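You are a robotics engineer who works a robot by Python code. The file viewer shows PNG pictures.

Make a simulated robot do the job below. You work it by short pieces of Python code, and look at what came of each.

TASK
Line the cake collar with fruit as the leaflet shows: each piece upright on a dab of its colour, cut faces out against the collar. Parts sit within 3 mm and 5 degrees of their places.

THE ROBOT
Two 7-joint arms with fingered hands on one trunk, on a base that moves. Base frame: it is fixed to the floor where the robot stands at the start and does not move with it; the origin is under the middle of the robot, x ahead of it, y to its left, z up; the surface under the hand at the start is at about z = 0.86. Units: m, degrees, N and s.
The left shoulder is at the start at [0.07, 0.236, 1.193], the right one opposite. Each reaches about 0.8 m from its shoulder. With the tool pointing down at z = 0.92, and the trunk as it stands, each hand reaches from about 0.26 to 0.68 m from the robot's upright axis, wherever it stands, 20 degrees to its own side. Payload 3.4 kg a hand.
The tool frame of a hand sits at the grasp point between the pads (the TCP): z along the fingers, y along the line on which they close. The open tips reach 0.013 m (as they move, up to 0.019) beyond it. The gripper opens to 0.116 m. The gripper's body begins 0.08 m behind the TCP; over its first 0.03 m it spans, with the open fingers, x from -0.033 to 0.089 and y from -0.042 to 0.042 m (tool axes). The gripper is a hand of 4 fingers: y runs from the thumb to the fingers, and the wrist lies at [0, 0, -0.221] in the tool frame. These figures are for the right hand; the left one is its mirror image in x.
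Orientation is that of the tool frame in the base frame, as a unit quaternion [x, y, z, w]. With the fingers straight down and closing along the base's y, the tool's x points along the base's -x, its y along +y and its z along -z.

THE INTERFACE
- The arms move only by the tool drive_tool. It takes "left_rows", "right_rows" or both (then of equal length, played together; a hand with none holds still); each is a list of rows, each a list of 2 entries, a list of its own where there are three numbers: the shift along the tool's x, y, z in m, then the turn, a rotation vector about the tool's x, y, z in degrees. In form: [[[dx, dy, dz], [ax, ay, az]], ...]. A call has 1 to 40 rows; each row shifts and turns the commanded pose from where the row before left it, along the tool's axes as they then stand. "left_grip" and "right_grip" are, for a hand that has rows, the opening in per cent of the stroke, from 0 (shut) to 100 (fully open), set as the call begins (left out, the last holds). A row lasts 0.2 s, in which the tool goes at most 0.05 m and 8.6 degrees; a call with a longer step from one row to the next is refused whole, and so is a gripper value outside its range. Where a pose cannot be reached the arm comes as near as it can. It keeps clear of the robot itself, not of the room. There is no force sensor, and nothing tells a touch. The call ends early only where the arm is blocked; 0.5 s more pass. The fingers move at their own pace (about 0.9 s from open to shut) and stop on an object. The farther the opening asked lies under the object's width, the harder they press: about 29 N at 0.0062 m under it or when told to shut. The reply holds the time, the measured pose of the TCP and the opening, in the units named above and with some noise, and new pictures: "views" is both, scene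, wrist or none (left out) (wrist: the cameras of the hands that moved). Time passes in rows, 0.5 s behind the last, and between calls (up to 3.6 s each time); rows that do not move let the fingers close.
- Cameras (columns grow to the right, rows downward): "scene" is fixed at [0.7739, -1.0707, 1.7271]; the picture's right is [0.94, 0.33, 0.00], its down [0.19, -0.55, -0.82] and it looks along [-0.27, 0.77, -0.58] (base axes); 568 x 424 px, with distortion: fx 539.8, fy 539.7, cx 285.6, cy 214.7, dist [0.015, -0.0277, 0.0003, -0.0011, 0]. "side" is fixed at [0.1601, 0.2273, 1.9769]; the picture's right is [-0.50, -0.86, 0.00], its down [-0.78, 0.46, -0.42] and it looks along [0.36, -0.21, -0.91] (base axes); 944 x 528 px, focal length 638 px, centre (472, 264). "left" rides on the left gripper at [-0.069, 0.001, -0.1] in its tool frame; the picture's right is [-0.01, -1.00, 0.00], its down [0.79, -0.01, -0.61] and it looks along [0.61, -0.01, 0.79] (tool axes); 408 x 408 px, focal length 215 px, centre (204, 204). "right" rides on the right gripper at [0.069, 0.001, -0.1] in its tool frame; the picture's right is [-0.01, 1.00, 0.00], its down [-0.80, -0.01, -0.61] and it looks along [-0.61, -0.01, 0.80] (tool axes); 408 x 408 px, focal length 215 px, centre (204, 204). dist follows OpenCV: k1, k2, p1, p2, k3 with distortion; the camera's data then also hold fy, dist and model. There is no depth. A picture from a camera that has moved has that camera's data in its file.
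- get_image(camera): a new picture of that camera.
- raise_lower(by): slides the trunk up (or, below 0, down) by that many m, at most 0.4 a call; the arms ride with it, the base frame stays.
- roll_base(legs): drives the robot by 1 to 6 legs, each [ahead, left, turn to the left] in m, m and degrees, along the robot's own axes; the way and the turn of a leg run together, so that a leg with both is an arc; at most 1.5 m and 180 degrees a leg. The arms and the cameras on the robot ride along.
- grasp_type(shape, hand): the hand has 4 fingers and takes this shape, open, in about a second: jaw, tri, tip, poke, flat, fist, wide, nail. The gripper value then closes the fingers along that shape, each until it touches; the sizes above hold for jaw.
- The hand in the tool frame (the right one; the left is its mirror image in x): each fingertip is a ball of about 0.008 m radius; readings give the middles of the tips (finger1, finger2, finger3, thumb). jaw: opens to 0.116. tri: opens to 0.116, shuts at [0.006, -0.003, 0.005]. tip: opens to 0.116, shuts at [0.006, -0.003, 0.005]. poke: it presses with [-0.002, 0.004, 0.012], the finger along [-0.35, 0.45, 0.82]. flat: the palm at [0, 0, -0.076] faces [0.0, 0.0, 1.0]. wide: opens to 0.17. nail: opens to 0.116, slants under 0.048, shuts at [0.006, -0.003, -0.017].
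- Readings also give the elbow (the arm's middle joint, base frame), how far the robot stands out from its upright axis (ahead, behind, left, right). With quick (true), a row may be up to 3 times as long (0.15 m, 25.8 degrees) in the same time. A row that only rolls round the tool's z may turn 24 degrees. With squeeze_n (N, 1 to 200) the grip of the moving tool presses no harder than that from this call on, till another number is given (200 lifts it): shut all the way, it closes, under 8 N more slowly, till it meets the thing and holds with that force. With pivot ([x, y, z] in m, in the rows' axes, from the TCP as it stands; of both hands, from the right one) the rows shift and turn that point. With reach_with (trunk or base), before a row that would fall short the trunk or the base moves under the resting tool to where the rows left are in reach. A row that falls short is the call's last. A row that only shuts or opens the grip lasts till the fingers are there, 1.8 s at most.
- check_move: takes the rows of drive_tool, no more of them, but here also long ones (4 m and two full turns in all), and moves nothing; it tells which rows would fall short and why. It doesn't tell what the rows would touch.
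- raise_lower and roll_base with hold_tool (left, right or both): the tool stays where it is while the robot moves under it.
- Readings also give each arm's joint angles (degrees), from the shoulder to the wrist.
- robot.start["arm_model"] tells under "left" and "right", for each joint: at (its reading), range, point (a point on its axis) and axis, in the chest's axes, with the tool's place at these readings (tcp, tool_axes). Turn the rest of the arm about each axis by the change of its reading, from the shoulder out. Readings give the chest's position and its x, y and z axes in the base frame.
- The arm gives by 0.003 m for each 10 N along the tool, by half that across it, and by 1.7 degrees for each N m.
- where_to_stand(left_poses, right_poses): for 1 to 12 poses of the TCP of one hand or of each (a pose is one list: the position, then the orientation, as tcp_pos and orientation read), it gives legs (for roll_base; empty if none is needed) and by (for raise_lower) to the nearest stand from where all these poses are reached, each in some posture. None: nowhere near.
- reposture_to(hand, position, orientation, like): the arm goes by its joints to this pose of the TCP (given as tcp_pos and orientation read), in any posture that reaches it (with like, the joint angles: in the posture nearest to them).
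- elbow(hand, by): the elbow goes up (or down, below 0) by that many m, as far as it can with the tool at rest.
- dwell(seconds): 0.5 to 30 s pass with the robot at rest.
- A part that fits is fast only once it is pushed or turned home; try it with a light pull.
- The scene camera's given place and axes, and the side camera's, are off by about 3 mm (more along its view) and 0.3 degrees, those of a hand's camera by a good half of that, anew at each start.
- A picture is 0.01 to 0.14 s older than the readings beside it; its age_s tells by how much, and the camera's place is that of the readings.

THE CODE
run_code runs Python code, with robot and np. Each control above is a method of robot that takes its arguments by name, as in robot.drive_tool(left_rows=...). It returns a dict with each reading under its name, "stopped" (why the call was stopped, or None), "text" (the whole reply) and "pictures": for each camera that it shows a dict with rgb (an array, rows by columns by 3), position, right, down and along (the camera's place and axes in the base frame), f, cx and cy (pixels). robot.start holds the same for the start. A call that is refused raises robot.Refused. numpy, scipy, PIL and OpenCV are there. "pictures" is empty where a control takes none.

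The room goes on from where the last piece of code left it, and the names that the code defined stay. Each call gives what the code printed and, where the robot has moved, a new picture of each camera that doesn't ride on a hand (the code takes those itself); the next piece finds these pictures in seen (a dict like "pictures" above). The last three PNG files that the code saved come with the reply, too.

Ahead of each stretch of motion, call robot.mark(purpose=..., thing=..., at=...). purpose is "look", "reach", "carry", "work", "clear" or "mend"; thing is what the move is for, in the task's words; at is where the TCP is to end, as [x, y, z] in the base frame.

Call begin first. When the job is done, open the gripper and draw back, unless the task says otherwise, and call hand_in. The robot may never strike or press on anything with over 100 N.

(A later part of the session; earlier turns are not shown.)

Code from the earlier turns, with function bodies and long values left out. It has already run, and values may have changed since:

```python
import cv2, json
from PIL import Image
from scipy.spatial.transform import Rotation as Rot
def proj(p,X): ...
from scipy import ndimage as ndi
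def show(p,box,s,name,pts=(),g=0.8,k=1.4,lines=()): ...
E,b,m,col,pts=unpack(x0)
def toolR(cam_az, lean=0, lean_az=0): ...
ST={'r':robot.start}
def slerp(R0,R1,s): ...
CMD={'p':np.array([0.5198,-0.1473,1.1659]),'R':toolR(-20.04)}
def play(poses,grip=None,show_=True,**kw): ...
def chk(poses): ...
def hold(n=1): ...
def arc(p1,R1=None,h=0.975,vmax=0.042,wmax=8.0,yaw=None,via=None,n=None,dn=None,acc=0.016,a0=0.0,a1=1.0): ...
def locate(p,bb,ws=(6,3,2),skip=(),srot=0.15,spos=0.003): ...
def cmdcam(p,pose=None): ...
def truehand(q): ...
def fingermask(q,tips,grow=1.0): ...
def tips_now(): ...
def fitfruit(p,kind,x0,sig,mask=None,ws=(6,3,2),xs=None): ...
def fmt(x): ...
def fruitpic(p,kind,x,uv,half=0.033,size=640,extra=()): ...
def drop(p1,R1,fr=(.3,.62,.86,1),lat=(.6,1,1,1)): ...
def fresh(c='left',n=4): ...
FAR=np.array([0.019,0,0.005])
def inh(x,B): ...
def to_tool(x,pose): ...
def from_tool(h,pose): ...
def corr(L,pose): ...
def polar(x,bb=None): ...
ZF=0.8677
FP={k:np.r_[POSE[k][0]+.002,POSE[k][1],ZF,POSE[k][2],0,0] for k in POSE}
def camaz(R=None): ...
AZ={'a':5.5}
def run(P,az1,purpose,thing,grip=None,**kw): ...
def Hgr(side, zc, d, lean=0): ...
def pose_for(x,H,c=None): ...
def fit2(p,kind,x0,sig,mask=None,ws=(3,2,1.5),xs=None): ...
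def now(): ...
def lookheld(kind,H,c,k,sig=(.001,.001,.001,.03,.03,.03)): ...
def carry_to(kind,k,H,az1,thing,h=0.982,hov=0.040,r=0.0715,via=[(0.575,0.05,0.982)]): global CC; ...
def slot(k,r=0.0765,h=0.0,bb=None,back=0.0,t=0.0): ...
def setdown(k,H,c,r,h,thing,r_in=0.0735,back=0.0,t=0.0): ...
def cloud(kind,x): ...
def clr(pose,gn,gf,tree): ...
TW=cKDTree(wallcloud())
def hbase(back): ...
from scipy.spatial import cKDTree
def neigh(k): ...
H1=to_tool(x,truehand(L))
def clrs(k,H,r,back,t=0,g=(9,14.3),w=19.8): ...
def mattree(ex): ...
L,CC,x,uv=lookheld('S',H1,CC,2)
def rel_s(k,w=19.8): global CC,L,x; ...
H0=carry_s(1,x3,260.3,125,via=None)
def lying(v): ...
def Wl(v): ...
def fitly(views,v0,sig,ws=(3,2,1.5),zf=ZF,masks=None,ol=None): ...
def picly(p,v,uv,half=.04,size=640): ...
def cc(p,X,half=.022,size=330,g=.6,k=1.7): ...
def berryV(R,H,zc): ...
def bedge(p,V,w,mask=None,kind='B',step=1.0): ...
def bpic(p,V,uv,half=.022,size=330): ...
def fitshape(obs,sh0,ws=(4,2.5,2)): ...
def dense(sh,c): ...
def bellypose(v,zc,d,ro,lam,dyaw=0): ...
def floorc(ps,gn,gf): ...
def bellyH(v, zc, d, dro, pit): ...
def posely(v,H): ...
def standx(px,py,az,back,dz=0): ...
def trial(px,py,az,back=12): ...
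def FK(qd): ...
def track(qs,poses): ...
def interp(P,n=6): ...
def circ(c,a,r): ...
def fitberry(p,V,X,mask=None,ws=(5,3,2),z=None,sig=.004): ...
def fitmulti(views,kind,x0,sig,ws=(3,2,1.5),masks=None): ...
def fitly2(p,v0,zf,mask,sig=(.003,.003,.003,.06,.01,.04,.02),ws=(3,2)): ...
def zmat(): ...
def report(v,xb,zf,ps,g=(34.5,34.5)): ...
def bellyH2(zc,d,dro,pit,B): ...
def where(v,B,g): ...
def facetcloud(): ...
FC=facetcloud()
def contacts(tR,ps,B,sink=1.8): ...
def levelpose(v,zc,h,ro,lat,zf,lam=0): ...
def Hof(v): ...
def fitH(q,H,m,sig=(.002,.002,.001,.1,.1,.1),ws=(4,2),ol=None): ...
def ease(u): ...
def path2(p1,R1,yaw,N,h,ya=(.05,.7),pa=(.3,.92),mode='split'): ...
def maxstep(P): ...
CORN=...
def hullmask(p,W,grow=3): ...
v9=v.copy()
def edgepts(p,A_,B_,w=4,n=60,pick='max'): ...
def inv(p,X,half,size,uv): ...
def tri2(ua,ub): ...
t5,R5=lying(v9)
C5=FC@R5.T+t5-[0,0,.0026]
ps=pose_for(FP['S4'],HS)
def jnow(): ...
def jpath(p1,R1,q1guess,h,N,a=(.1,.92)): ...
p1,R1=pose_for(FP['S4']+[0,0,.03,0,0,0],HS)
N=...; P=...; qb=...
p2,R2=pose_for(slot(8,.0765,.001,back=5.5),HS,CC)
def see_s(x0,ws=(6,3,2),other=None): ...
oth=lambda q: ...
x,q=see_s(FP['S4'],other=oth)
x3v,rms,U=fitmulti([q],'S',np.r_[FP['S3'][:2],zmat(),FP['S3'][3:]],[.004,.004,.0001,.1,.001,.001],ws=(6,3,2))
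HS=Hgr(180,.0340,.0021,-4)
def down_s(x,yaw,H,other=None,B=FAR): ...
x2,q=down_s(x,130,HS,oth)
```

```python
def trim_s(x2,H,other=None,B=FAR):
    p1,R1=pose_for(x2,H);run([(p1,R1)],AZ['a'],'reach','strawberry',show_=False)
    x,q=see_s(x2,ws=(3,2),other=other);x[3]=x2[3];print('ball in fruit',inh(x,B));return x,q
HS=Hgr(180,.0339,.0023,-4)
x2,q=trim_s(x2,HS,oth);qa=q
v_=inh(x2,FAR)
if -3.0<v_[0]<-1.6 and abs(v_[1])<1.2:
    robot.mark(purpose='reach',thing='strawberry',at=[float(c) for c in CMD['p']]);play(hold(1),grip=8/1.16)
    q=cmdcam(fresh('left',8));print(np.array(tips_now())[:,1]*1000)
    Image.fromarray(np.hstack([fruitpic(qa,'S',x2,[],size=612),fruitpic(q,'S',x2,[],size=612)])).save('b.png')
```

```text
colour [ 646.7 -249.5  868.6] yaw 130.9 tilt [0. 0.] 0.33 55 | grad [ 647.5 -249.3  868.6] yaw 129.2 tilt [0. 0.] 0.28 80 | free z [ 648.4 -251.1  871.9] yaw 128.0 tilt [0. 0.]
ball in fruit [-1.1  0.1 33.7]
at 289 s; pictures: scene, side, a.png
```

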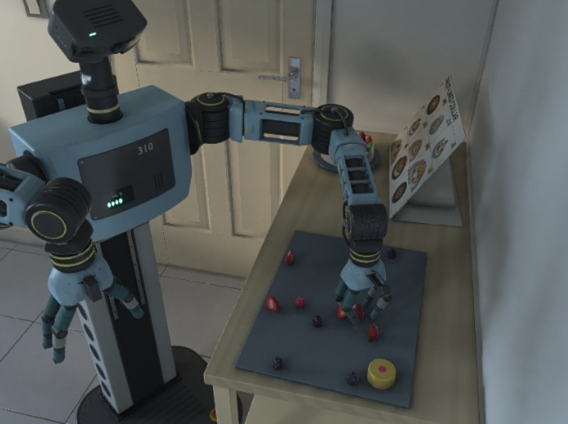

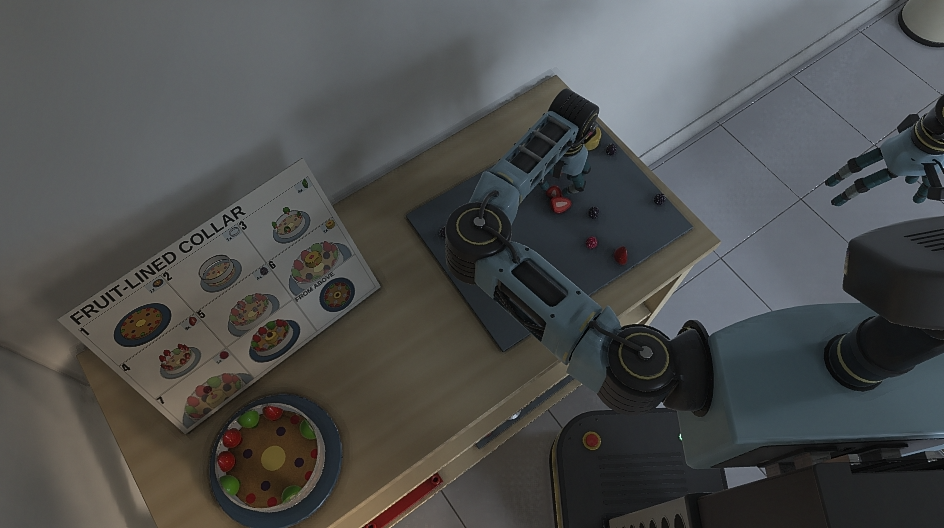

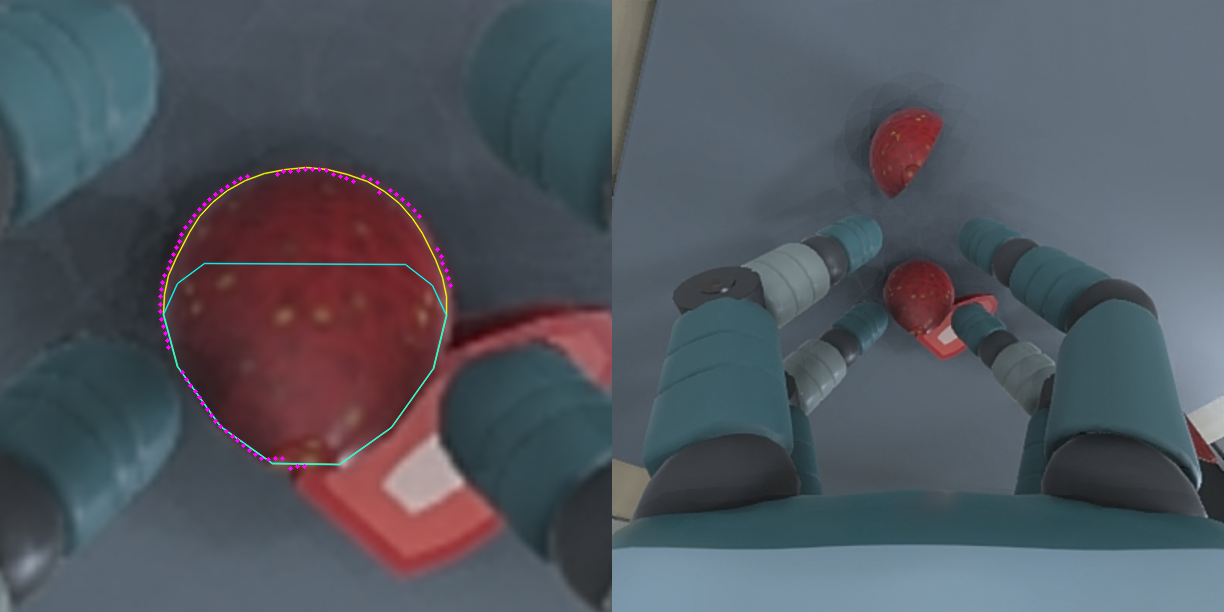

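```python
x2,q=trim_s(x2,HS,oth);qa=q
def pinch_s(x2,qa,B=FAR,w=8):
    v_=inh(x2,B)
    if -3.1<v_[0]<-1.6 and abs(v_[1])<1.3:
        robot.mark(purpose='reach',thing='strawberry',at=[float(c) for c in CMD['p']]);play(hold(1),grip=w/1.16)
        q=cmdcam(fresh('left',8));T=np.array(tips_now())[:,1]*1000;print('gaps near %.1f far %.1f'%(T[0]-T[3]-16,T[1]-T[2]-16))
        Image.fromarray(np.hstack([fruitpic(qa,'S',x2,[],size=612),fruitpic(q,'S',x2,[],size=612)])).save('a.png');return q
    print('NOT PINCHED')
qp=pinch_s(x2,qa)
```

```text
colour [ 645.7 -248.2  868.1] yaw 131.4 tilt [0. 0.] 0.36 56 | grad [ 645.6 -248.4  868.1] yaw 136.0 tilt [0. 0.] 0.32 72 | free z [ 645.7 -248.7  868.9] yaw 136.8 tilt [0. 0.]
ball in fruit [-4.1 -0.4 34.4]
NOT PINCHED
at 289 s; pictures: scene, side, a.png
```

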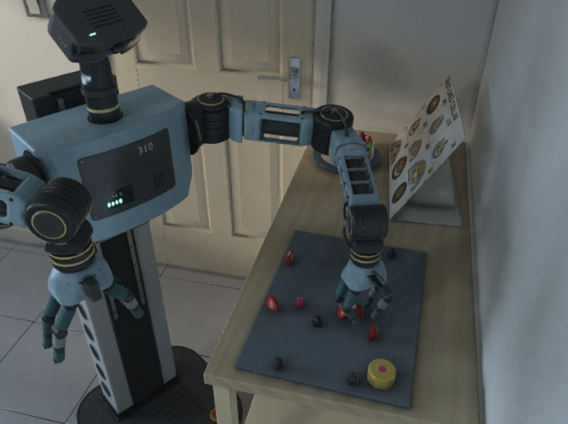

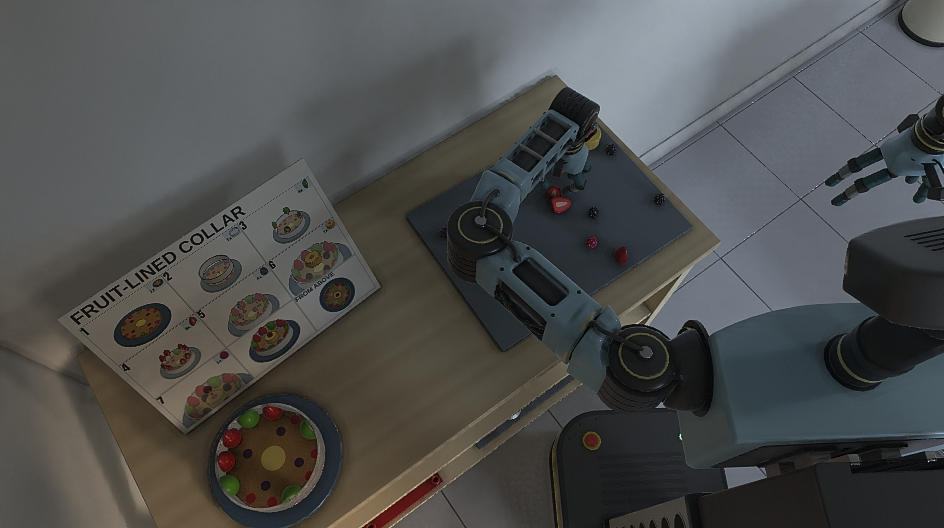

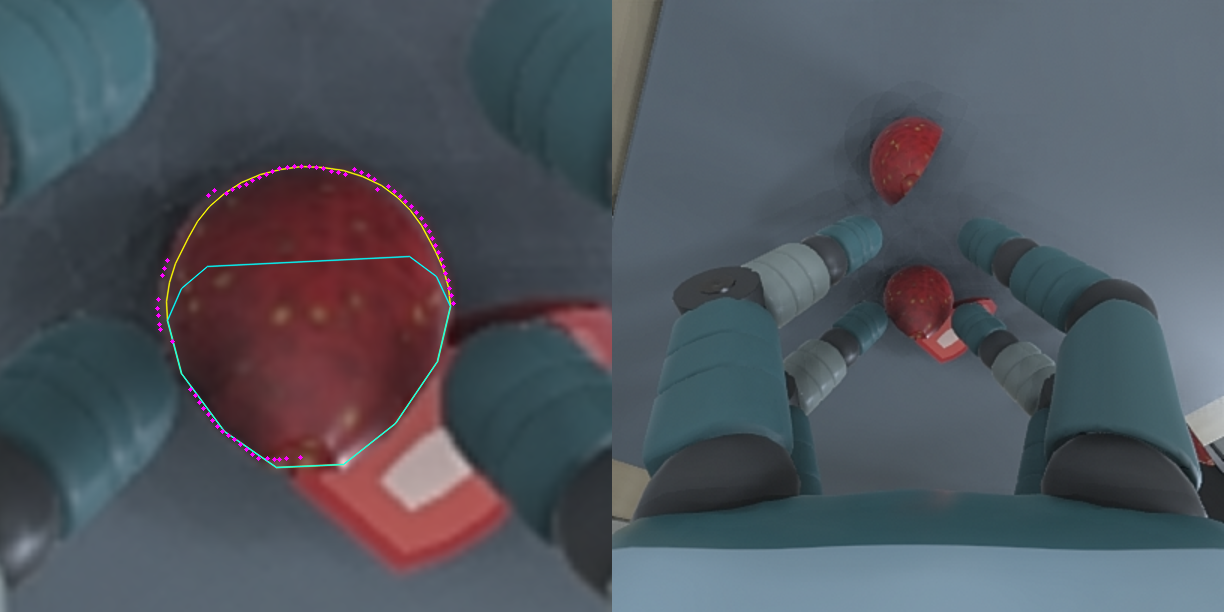

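```python
HS=Hgr(180,.0340,.0023,-4)
x2,q=trim_s(x2,HS,oth);qp=pinch_s(x2,q)
```

```text
colour [ 644.5 -247.9  868.6] yaw 131.0 tilt [0. 0.] 0.52 56 | grad [ 644.5 -248.   868.6] yaw 134.0 tilt [0. 0.] 0.29 64 | free z [ 644.9 -248.4  869.5] yaw 133.0 tilt [0. 0.]
ball in fruit [-3.3 -0.7 33.6]
NOT PINCHED
at 290 s; pictures: scene, side, a.png
```

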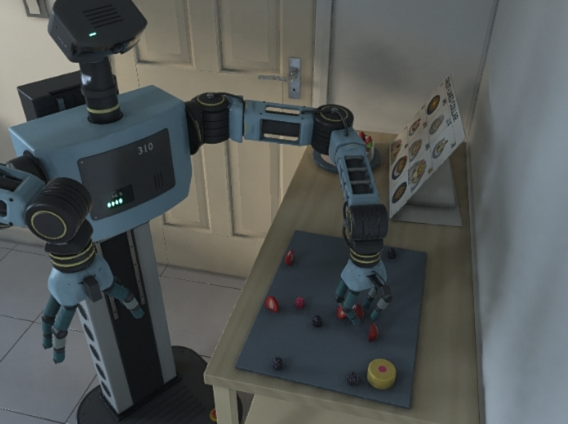

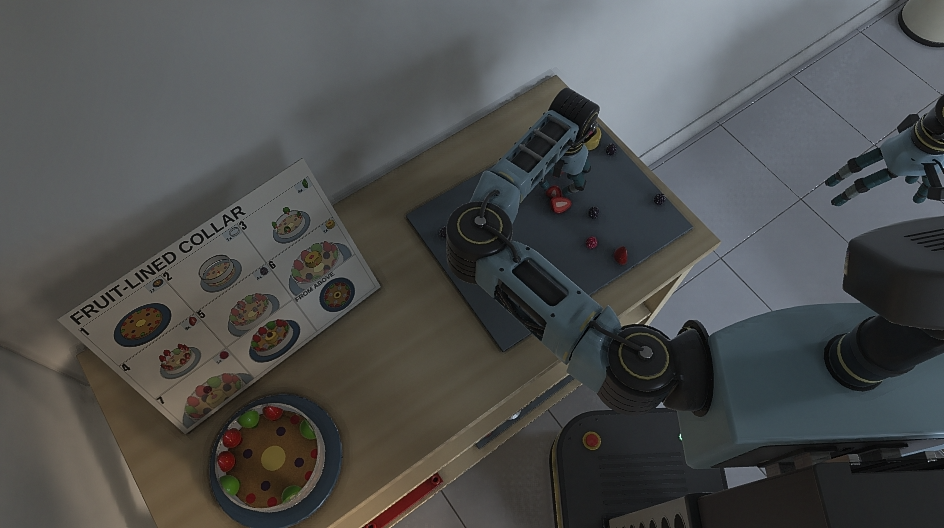

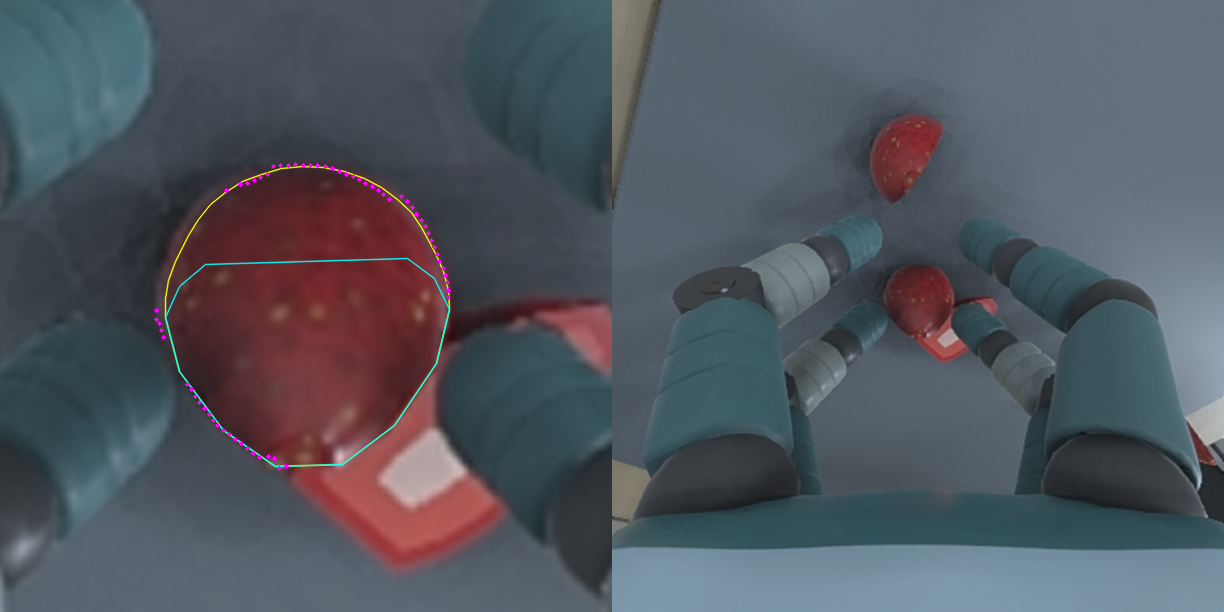

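```python
qa=q;robot.mark(purpose='reach',thing='strawberry',at=[float(c) for c in CMD['p']]);play(hold(1),grip=8/1.16)
q=cmdcam(fresh('left',8));T=np.array(tips_now())[:,1]*1000;print('gaps near %.1f far %.1f'%(T[0]-T[3]-16,T[1]-T[2]-16))
Image.fromarray(np.hstack([fruitpic(qa,'S',x2,[],size=612),fruitpic(q,'S',x2,[],size=612)])).save('a.png');qp=q
```

```text
t 291.1 stop None p [ 0.661  -0.2642  0.9085] camaz -50.22 z [ 0.0477 -0.0489 -0.9977] w 0.0103 q [84.8, 49.4, -93.0, 88.2, -94.6, 79.2, -72.9] base [0.065, -0.2343, -28.1] chest [0.0702, -0.2376, 1.1886]
   err mm [1.9 0.1 0. ] deg [ 0.26 -0.19 -0.2 ]
gaps near 3.0 far 15.5
at 291 s; pictures: scene, side, a.png
```

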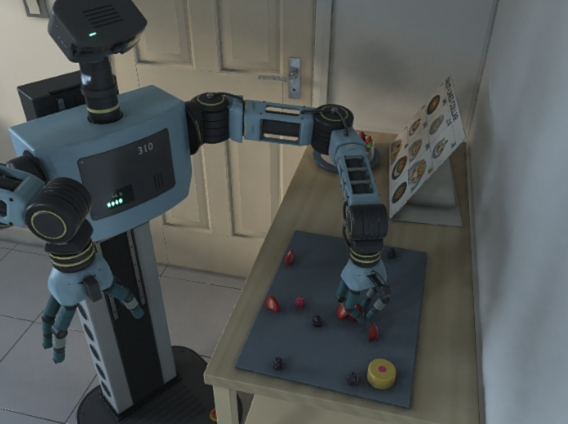

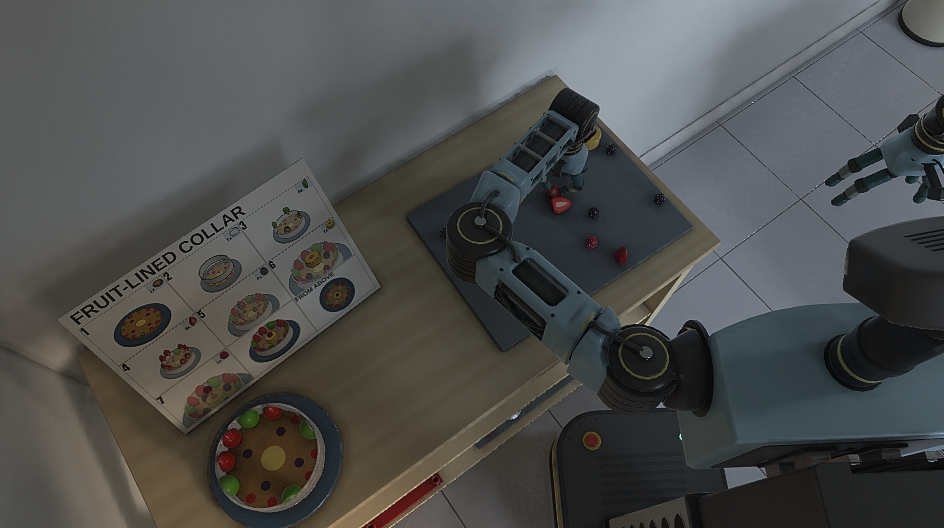

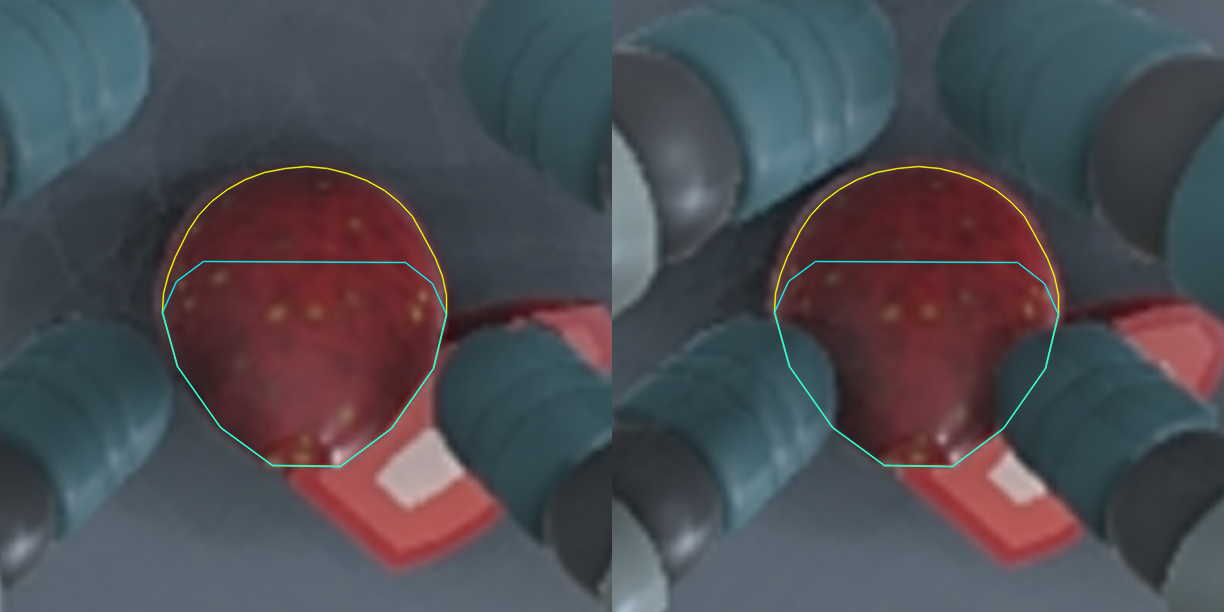

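```python
def slip(qa,qb,H):
    c=proj(cmdcam(qa),CMD['p']+CMD['R']@(H[0]+H[1]@[-.010,0,.024]))[0];s=6
    def cut(q,h):
        M=np.array([[s,0,-s*(c[0]-h)],[0,s,-s*(c[1]-h)]],float);g=cv2.warpAffine(q['f32'][...,1]/(q['f32'][...,0]+10),M,(2*h*s,2*h*s),flags=cv2.INTER_CUBIC);return (g-ndi.gaussian_filter(g,12)).astype(np.float32)
    r=cv2.matchTemplate(cut(qb,16),cut(qa,9),cv2.TM_CCOEFF_NORMED);j=np.unravel_index(r.argmax(),r.shape);d=np.array([j[1]-7*s,j[0]-7*s])/s
    print('slip px',d.round(2),'ncc %.2f'%r.max());return np.linalg.norm(d),r.max()
def gaps(): T=np.array(tips_now())[:,1]*1000;return round(T[0]-T[3]-16,1),round(T[1]-T[2]-16,1)
def lift_carry(k,x2,qp,az,via,far=True):
    global H1,L,x,H0
    H0=to_tool(x2,now());p0,R0=now()
    run([(p0+[0,0,.003],R0),(p0+[0,0,.007],R0)],AZ['a'],'carry','strawberry',show_=False)
    q=cmdcam(fresh('left',6));d,ncc=slip(qp,q,H0);g=gaps();print(g)
    if d>1.2 or ncc<.5 or g[1 if far else 0]<13:
        print('HOLD DOUBTFUL');Image.fromarray(np.hstack([show(qp,(140,200,270,330),4.7,None),show(q,(140,200,270,330),4.7,None)])).save('a.png');return
    L,x0,x,uv,ob=carry_to('S',k,H0,az,'strawberry',h=.988,hov=.046,via=via);slip(qp,L,H0);print(gaps())
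    H1=to_tool(x,truehand(L));print((H0[0]*1000).round(1),(H1[0]*1000).round(1))
    Image.fromarray(np.hstack([fruitpic(L,'S',x,uv,size=612),show(L,(0,0,408,408),1.5,None)])).save('a.png')
lift_carry(8,x2,qp,-25,None)
```

```text
slip px [-1.   -1.33] ncc 0.92
(np.float64(7.0), np.float64(15.9))
HOLD DOUBTFUL
at 292 s; pictures: scene, side, a.png
```

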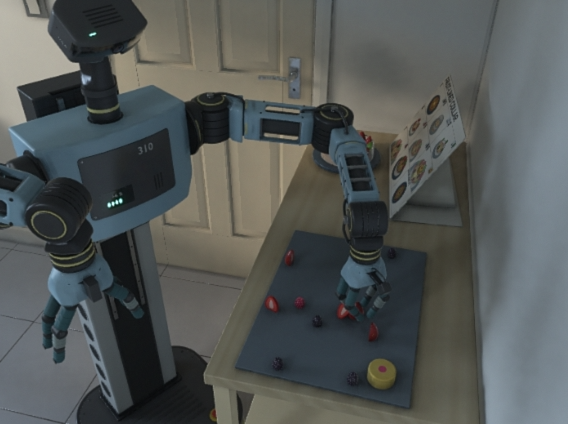

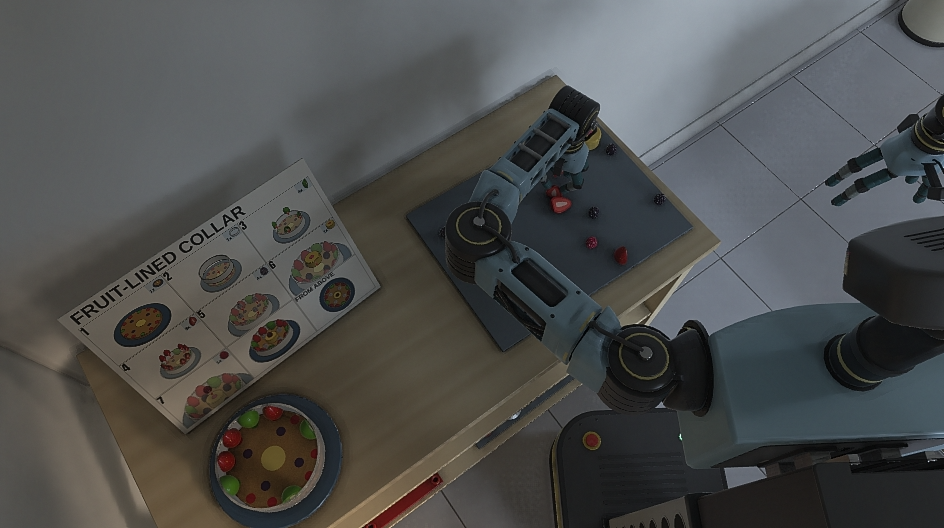

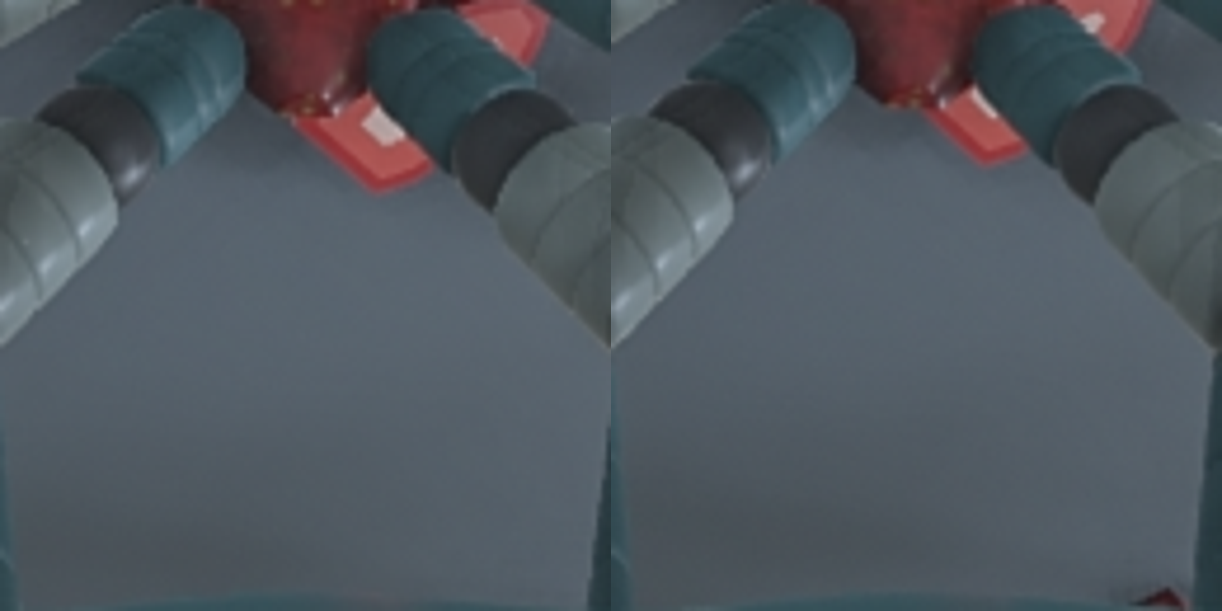

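```python
def go_carry(k,az,via,qp):
    global H1,L,x
    L,x0,x,uv,ob=carry_to('S',k,H0,az,'strawberry',h=.988,hov=.046,via=via);slip(qp,L,H0);print(gaps())
    H1=to_tool(x,truehand(L));print((H0[0]*1000).round(1),(H1[0]*1000).round(1))
    Image.fromarray(np.hstack([fruitpic(L,'S',x,uv,size=612),show(L,(0,0,408,408),1.5,None)])).save('a.png')
go_carry(8,-25,None,qp)
```

```text
t 297.5 stop None p [0.4135 0.4513 0.9721] camaz -24.37 z [ 0.0615 -0.0276 -0.9977] w 0.0086 q [91.8, 129.2, -88.5, 53.7, -88.9, 90.3, -161.9] base [0.065, -0.2343, -28.1] chest [0.0682, -0.2357, 1.1905]
   err mm [ 1.2 -1.   1.1] deg [0.07 0.12 0.1 ]
Traceback (most recent call last):
  File "code127", line 14, in carry_to
    A=fresh('left',8);pose=now();g=cmdcam(A,(pose[0]+CC[0],pose[1]));L,info,ob=locate(g,b,spos=0.005,srot=0.3,ws=(9,5,3,2));CC=corr(L,pose)
                                                                               ~~~~~~^^^^^^^^^^^^^^^^^^^^^^^^^^^^^^^^^^^^^^
  File "code29", line 44, in locate
    ob=dabedges(adj(p,e),bb,w,skip=skip)
  File "code29", line 19, in dabedges
    u=proj(p,circ(X,r,a));t=proj(p,circ(X,r,a+1e-3))-u;t/=np.linalg.norm(t,axis=1,keepdims=True);nn=np.c_[-t[:,1],t[:,0]]
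             ~~~~^^^^^^^
  File "code183", line 3, in circ
    u=np.cross(a,[.3,.2,.9]);u/=np.linalg.norm(u);w=np.cross(a,u);return c+r*(np.cos(A24)[:,None]*u+np.sin(A24)[:,None]*w)
ValueError: At least one array has zero dimension
at 298 s; pictures: scene, side
```

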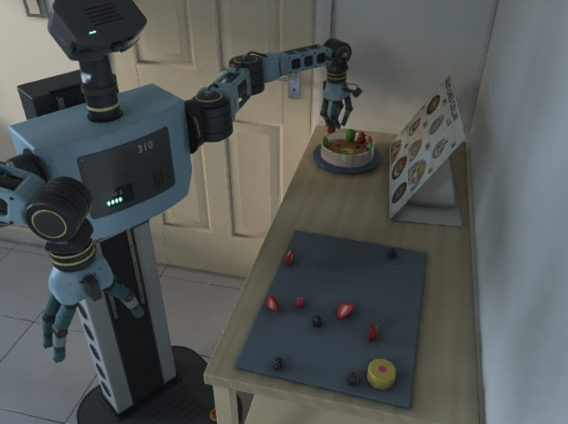

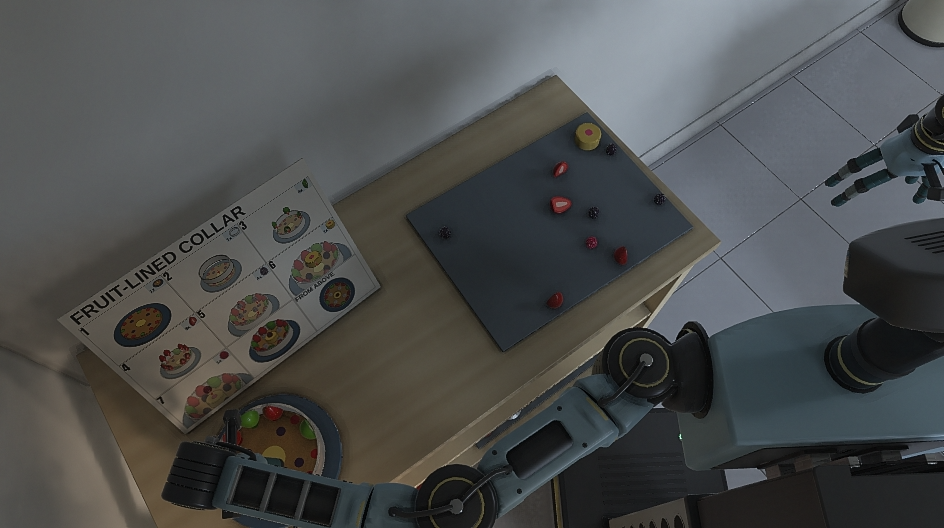

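```python
def circ(X,r,a): a=np.atleast_1d(a);return np.asarray(X)+r*np.c_[np.cos(a),np.sin(a),0*a]
def hovermeasure(qp):
    global CC,H1,L,x
    A=fresh('left',8);pose=now();g=cmdcam(A,(pose[0]+CC[0],pose[1]));L,info,ob=locate(g,b,spos=0.005,srot=0.3,ws=(9,5,3,2));CC=corr(L,pose)
    print('corr',(CC[0]*1000).round(1),np.degrees(Rot.from_matrix(CC[1]).as_rotvec()).round(2),'rms %.2f'%info['rms'],len(ob))
    m=fingermask(L,tips_now(),1);x0=from_tool(H0,truehand(L));x,rms,uv=fit2(L,'S',x0,[.001,.001,.001,.04,.04,.04],m);print(polar(x0),'->',polar(x),round(rms,2),len(uv))
    slip(qp,L,H0);print(gaps());H1=to_tool(x,truehand(L));print((H0[0]*1000).round(1),(H1[0]*1000).round(1))
    Image.fromarray(np.hstack([fruitpic(L,'S',x,uv,size=612),show(L,(0,0,408,408),1.5,None)])).save('a.png')
hovermeasure(qp)
for back in (3,4,5): clrs(8,H1,.0768,back,-.0004,g=(7,15))
```

```text
corr [ 0.9 -2.3  2.7] [ 0.14 -0.17  0.06] rms 0.23 11
o8 r 68.9 t 1.7 h 45.6 dyaw 0.1 tilt out 0.1 side 0.2 -> o8 r 69.0 t 1.0 h 45.2 dyaw -0.1 tilt out -1.1 side -0.2 0.18 73
slip px [-1.17 -0.67] ncc 0.85
(np.float64(6.9), np.float64(9.8))
[24.7 -0.7 38.3] [24.8  0.  38.7]
wall [34.4 34.7 -0.2 -0.2] [31.8 32.1 -0.5 -0.6] nb [29.3 18.3 31.5  2.3] [24.6 14.7 33.9  0.1]
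wall [34.9 35.2  0.3  0.3] [32.2 32.5 -0.  -0.1] nb [29.1 18.6 31.5  2.2] [24.4 15.1 33.8 -0. ]
wall [35.4 35.6  0.8  0.9] [32.6 32.9  0.4  0.4] nb [28.9 18.9 31.4  2.1] [24.2 15.4 33.5 -0.1]
at 298 s; pictures: a.png
```

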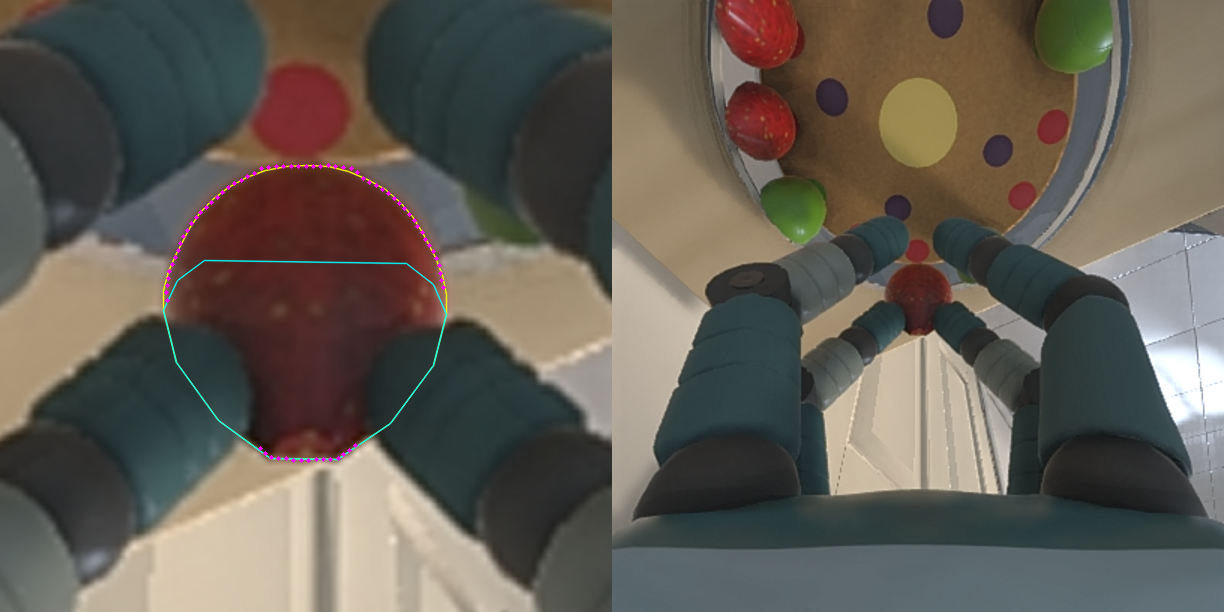

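```python
def seedimg(q): 
    g=q['f32'][...,1]/(q['f32'][...,0]+10);return g
ims=[]
for q_ in (qp,L):
    ims.append(show(q_,(170,165,240,235),9,None,g=.55,k=1.8))
Image.fromarray(np.hstack(ims)).save('a.png')
def width(q,rows):
    out=[]
    for y in rows:
        xs=np.arange(172,238,.05);pr=np.stack([ndi.map_coordinates(q['f32'][...,j],[np.full(len(xs),y-.5),xs-.5],order=1) for j in range(3)],-1);c=pr[:,0]-pr[:,1];e=[]
        for sl in (slice(0,400),slice(-1,-401,-1)):
            cc_=c[sl];xx=xs[sl];lo=np.median(cc_[80:130]);hi=np.median(cc_[240:280]);k=np.nonzero(cc_[80:]>(lo+hi)/2)[0][0]+80;e.append(xx[k])
        out.append((round(e[0],2),round(e[1],2),round(e[1]-e[0],2)))
    return out
print(width(qa,(192,195,198)));print(width(qp,(192,195,198)));print(width(L,(191.3,194.3,197.3)))
m=fingermask(L,tips_now(),1)
for s_ in (.001,.005):
    xx,rms,uv=fit2(L,'S',from_tool(H0,truehand(L)),[s_,s_,s_,.03,.03,.03],m);Hx=to_tool(xx,truehand(L));print(polar(xx),(Hx[0]*1000).round(1),'ball',(Hx[1].T@(FAR-Hx[0])*1000).round(1))
for zc in (32,34,36,37,38):
    print(zc,[contacts((np.zeros(3),np.eye(3)),(np.array([-d*1e-3,0,zc*1e-3])-toolR(180)@FAR,toolR(180)),FAR,sink=1.0)[:16] for d in (2,4,6,7)])
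```

```text
[(np.float64(182.55), np.float64(226.75), np.float64(44.2)), (np.float64(182.05), np.float64(227.8), np.float64(45.75)), (np.float64(181.95), np.float64(228.25), np.float64(46.3))]
[(np.float64(182.55), np.float64(227.25), np.float64(44.7)), (np.float64(181.9), np.float64(228.45), np.float64(46.55)), (np.float64(181.65), np.float64(228.85), np.float64(47.2))]
[(np.float64(183.05), np.float64(226.15), np.float64(43.1)), (np.float64(182.3), np.float64(226.75), np.float64(44.45)), (np.float64(181.4), np.float64(227.35), np.float64(45.95))]
o8 r 69.0 t 1.0 h 45.1 dyaw 0.0 tilt out -1.0 side -0.1 [24.8  0.1 38.7] ball [-2.8  0.2 34.1]
o8 r 69.5 t 0.9 h 43.6 dyaw 0.1 tilt out -0.1 side 0.2 [25.4  0.1 40.2] ball [-3.8  0.1 35.5]
32 ['dev 28 28  y 17.', 'dev 27 27  y 16.', 'dev 28 28  y 16.', 'dev 28 28  y 15.']
34 ['dev 28 28  y 16.', 'dev 29 29  y 15.', 'dev 27 27  y 15.', 'dev 29 29  y 14.']
36 ['dev 28 28  y 15.', 'dev 28 28  y 14.', 'dev 28 28  y 14.', 'dev 35 35  y 13.']
37 ['dev 33 33  y 14.', 'dev 32 32  y 14.', 'dev 32 32  y 13.', 'dev 38 38  y 13.']
38 ['dev 37 37  y 14.', 'dev 37 37  y 13.', 'dev 39 39  y 12.', 'dev 44 44  y 12.']
at 298 s; pictures: a.png
```

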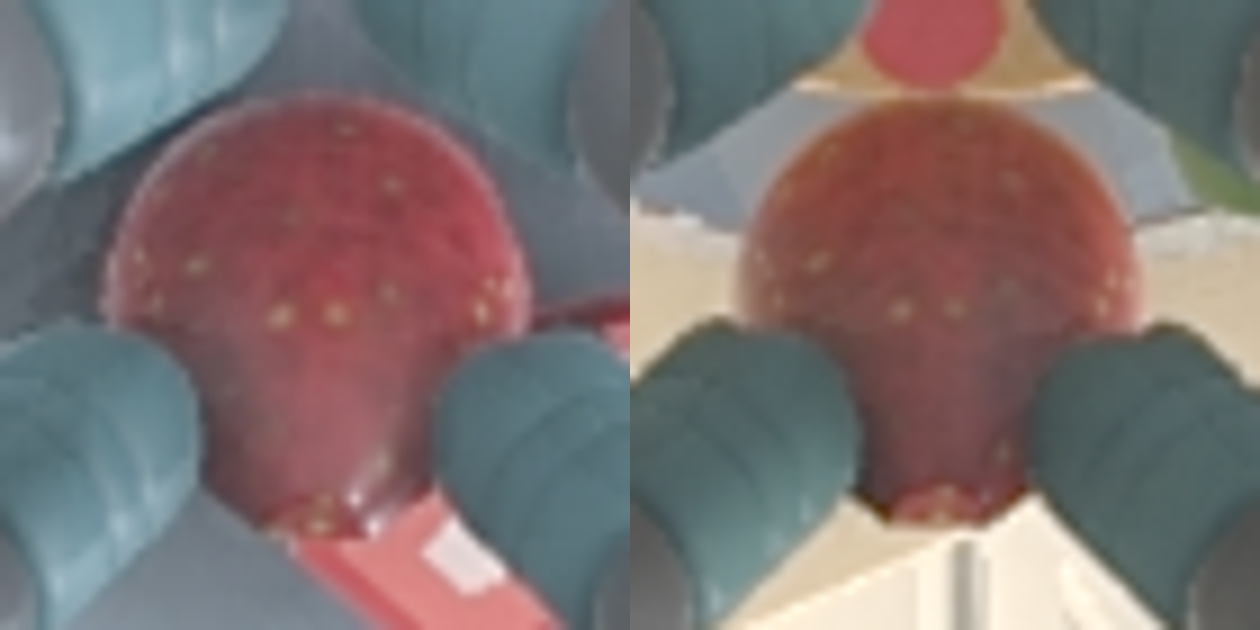

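```python
H1=(np.array([.0255,.0001,.0403]),H1[1])
setdown(8,H1,CC,.0763,hbase(4.5)-.0003,'strawberry',back=4.5,t=-.0005)
L,CC,x,uv=lookheld('S',H1,CC,8);print(gaps())
Image.fromarray(np.hstack([fruitpic(L,'S',x,uv,size=612),show(L,(0,0,408,408),1.5,None)])).save('a.png')
```

```text
t 299.7 stop None p [0.4095 0.4558 0.9277] camaz -24.38 z [ 0.0193  0.004  -0.9998] w 0.0086 q [94.9, 129.0, -97.1, 54.1, -89.9, 84.5, -161.1] base [0.065, -0.2343, -28.1] chest [0.0683, -0.2357, 1.1905]
   err mm [0.7 0.6 0.9] deg [ 0.2  -0.29  0.03]
corr [ 0.39 -1.91  3.12] [ 0.27 -0.35 -0.  ] rms 0.21 8
o8 r 76.9 t -0.8 h 1.0 dyaw -0.0 tilt out -4.3 side 0.4 -> o8 r 75.9 t -1.3 h 1.0 dyaw -0.3 tilt out -1.9 side 1.1 0.2
(np.float64(6.9), np.float64(9.8))
at 300 s; pictures: scene, side, a.png
```

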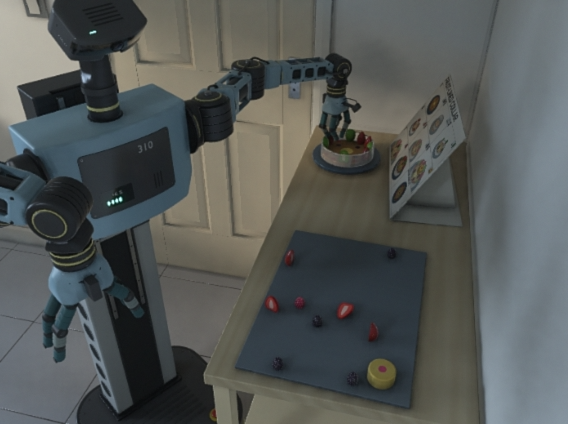

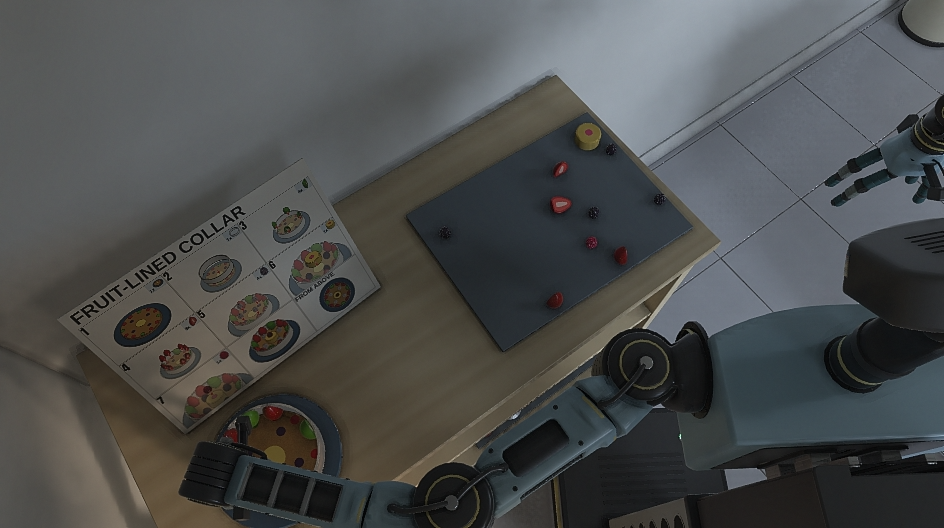

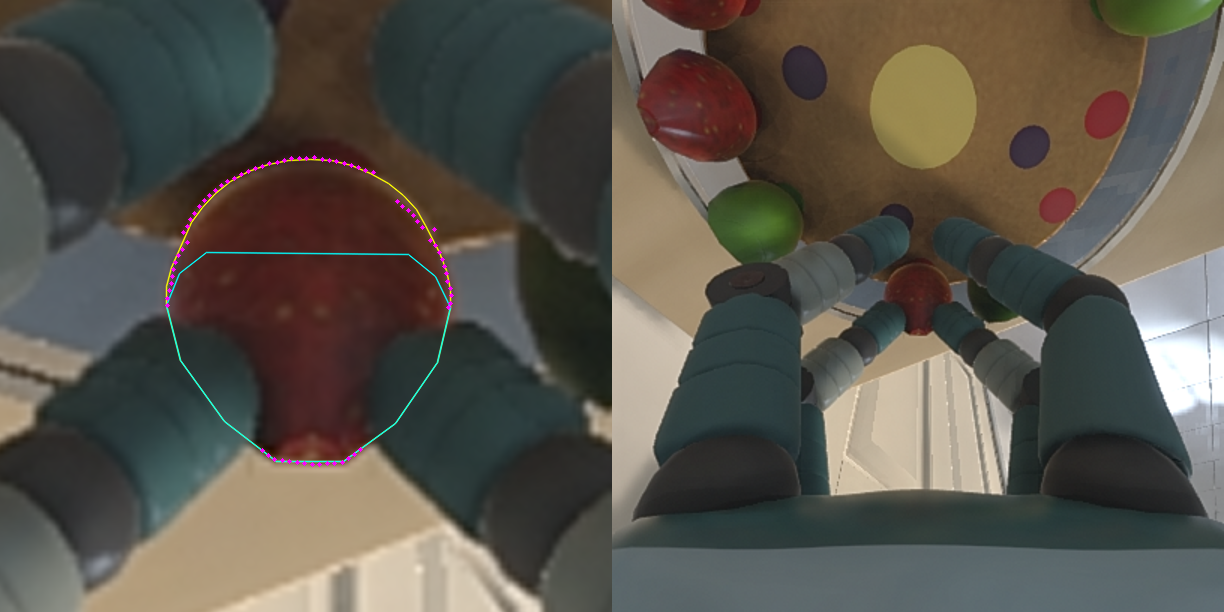

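```python
rel_s(8,w=18.8)
```

```text
t 300.7 stop None p [0.4095 0.4557 0.9278] camaz -24.38 z [ 0.0193  0.004  -0.9998] w 0.019 q [94.9, 129.0, -97.1, 54.1, -89.9, 84.6, -161.1] base [0.065, -0.2343, -28.1] chest [0.0683, -0.2357, 1.1905]
   err mm [0.7 0.5 1. ] deg [ 0.2  -0.29  0.03]
corr [ 0.24 -2.08  3.17] [ 0.3  -0.42 -0.  ] rms 0.22 8
upright o8 r 77.3 t -0.3 h 0.0 dyaw -1.7 tilt out 0.0 side 0.0 0.3
free    o8 r 77.0 t -0.4 h 0.1 dyaw -2.3 tilt out 0.6 side 0.3 0.19
  check K o9 r 76.3 t 0.3 h 0.0 dyaw 0.6 tilt out 0.0 side -0.0 rms 0.12 n 42
  check K o6 r 77.5 t 0.5 h 0.1 dyaw 4.2 tilt out 0.0 side -0.0 rms 0.20 n 102
  check S o5 r 76.1 t -0.8 h 0.1 dyaw 5.7 tilt out 0.0 side 0.0 rms 0.26 n 171
at 301 s; pictures: scene, side, a.png
```

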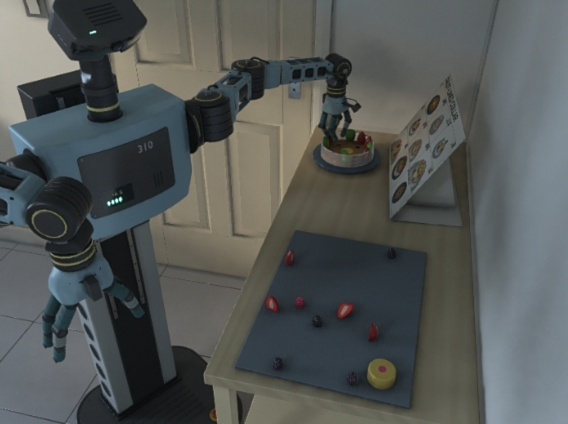

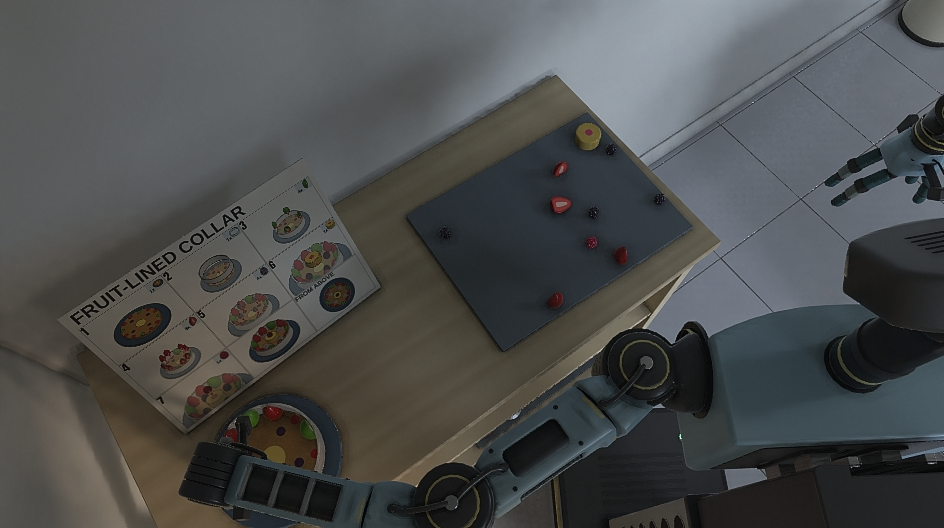

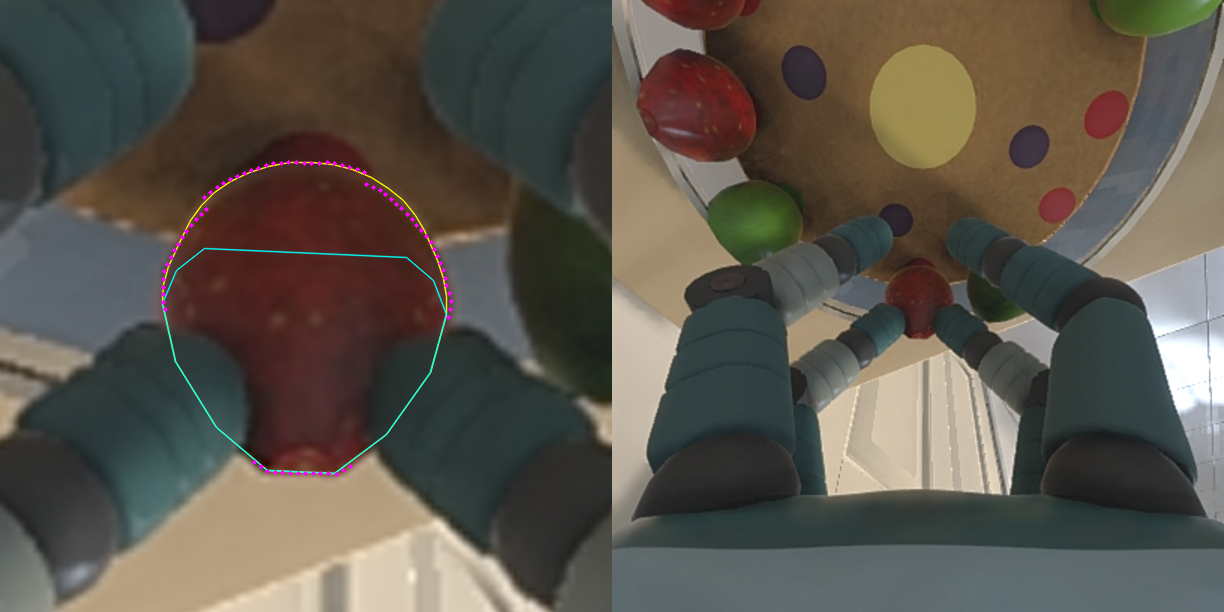

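```python
print(np.array(tips_now())[:,:3]*1000)
q=fresh('left',8)
Image.fromarray(np.hstack([show(L,(130,150,290,310),4,None,g=.55,k=1.7),show(q,(130,150,290,310),4,None,g=.55,k=1.7)])).save('a.png')
ps=truehand(L);print('wall',clr(ps,19,11,TW),clr(ps,19,19,TW),'nb',clr(ps,19,11,neigh(8)),'self',clr(ps,19,11,cKDTree(cloud('S',x))), (Hs:=to_tool(x,ps))[1].T@(FAR-Hs[0])*1000)
print(ST['r']['text'])
```

```text
[[-19.1  16.7   5. ]
 [ 18.8  12.5   3.9]
 [ 19.1 -12.8   2.8]
 [-18.1 -17.2   5. ]]
wall [33.6 33.6  2.5  2.3] [33.6 33.6  2.   1.7] nb [25.9 16.2 29.7  4.2] self [27.7 27.7 -1.1 -0.8] [-6.2608  0.0757 36.4298]
t: 300.7
left_tcp_pos: [0.4095, 0.4557, 0.9278]
left_orientation: [0.211, 0.977, 0.004, 0.009]
left_gripper_width: 0.019
left_shape: jaw
left_fingertips: [[-0.0191, 0.0167, 0.005], [0.0188, 0.0125, 0.0039], [0.0191, -0.0128, 0.0028], [-0.0181, -0.0172, 0.005]]
left_joint angles: [94.9, 129.0, -97.1, 54.1, -89.9, 84.6, -161.1]
left_elbow: [0.2159, 0.2111, 1.1733]
right_tcp_pos: [0.298, -0.6141, 1.0948]
right_orientation: [0.242, 0.97, 0.0, 0.0]
right_gripper_width: 0.116
right_shape: jaw
right_fingertips: [[0.0191, 0.066, 0.0047], [-0.0187, 0.0658, 0.0055], [-0.0195, -0.0661, 0.0047], [0.0189, -0.0668, 0.005]]
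right_joint angles: [-15.3, 137.1, 28.3, 121.0, -47.4, 72.7, 132.8]
right_elbow: [0.006, -0.6688, 1.387]
left joints allow a turn about the tool's z of: [10.0, -330.0]
trunk travel left (down, up): [-0.699, 0.241]
robot x, y, heading: [0.065, -0.2343, -28.1]
stands out: [0.432, 0.263, 0.828, 0.487]
chest position: [0.0683, -0.2357, 1.1905]
chest axes: [[0.8829, -0.4696, -0.0005], [0.4696, 0.8829, -0.0013], [0.001, 0.0009, 1.0]]
at 301 s; pictures: a.png
```

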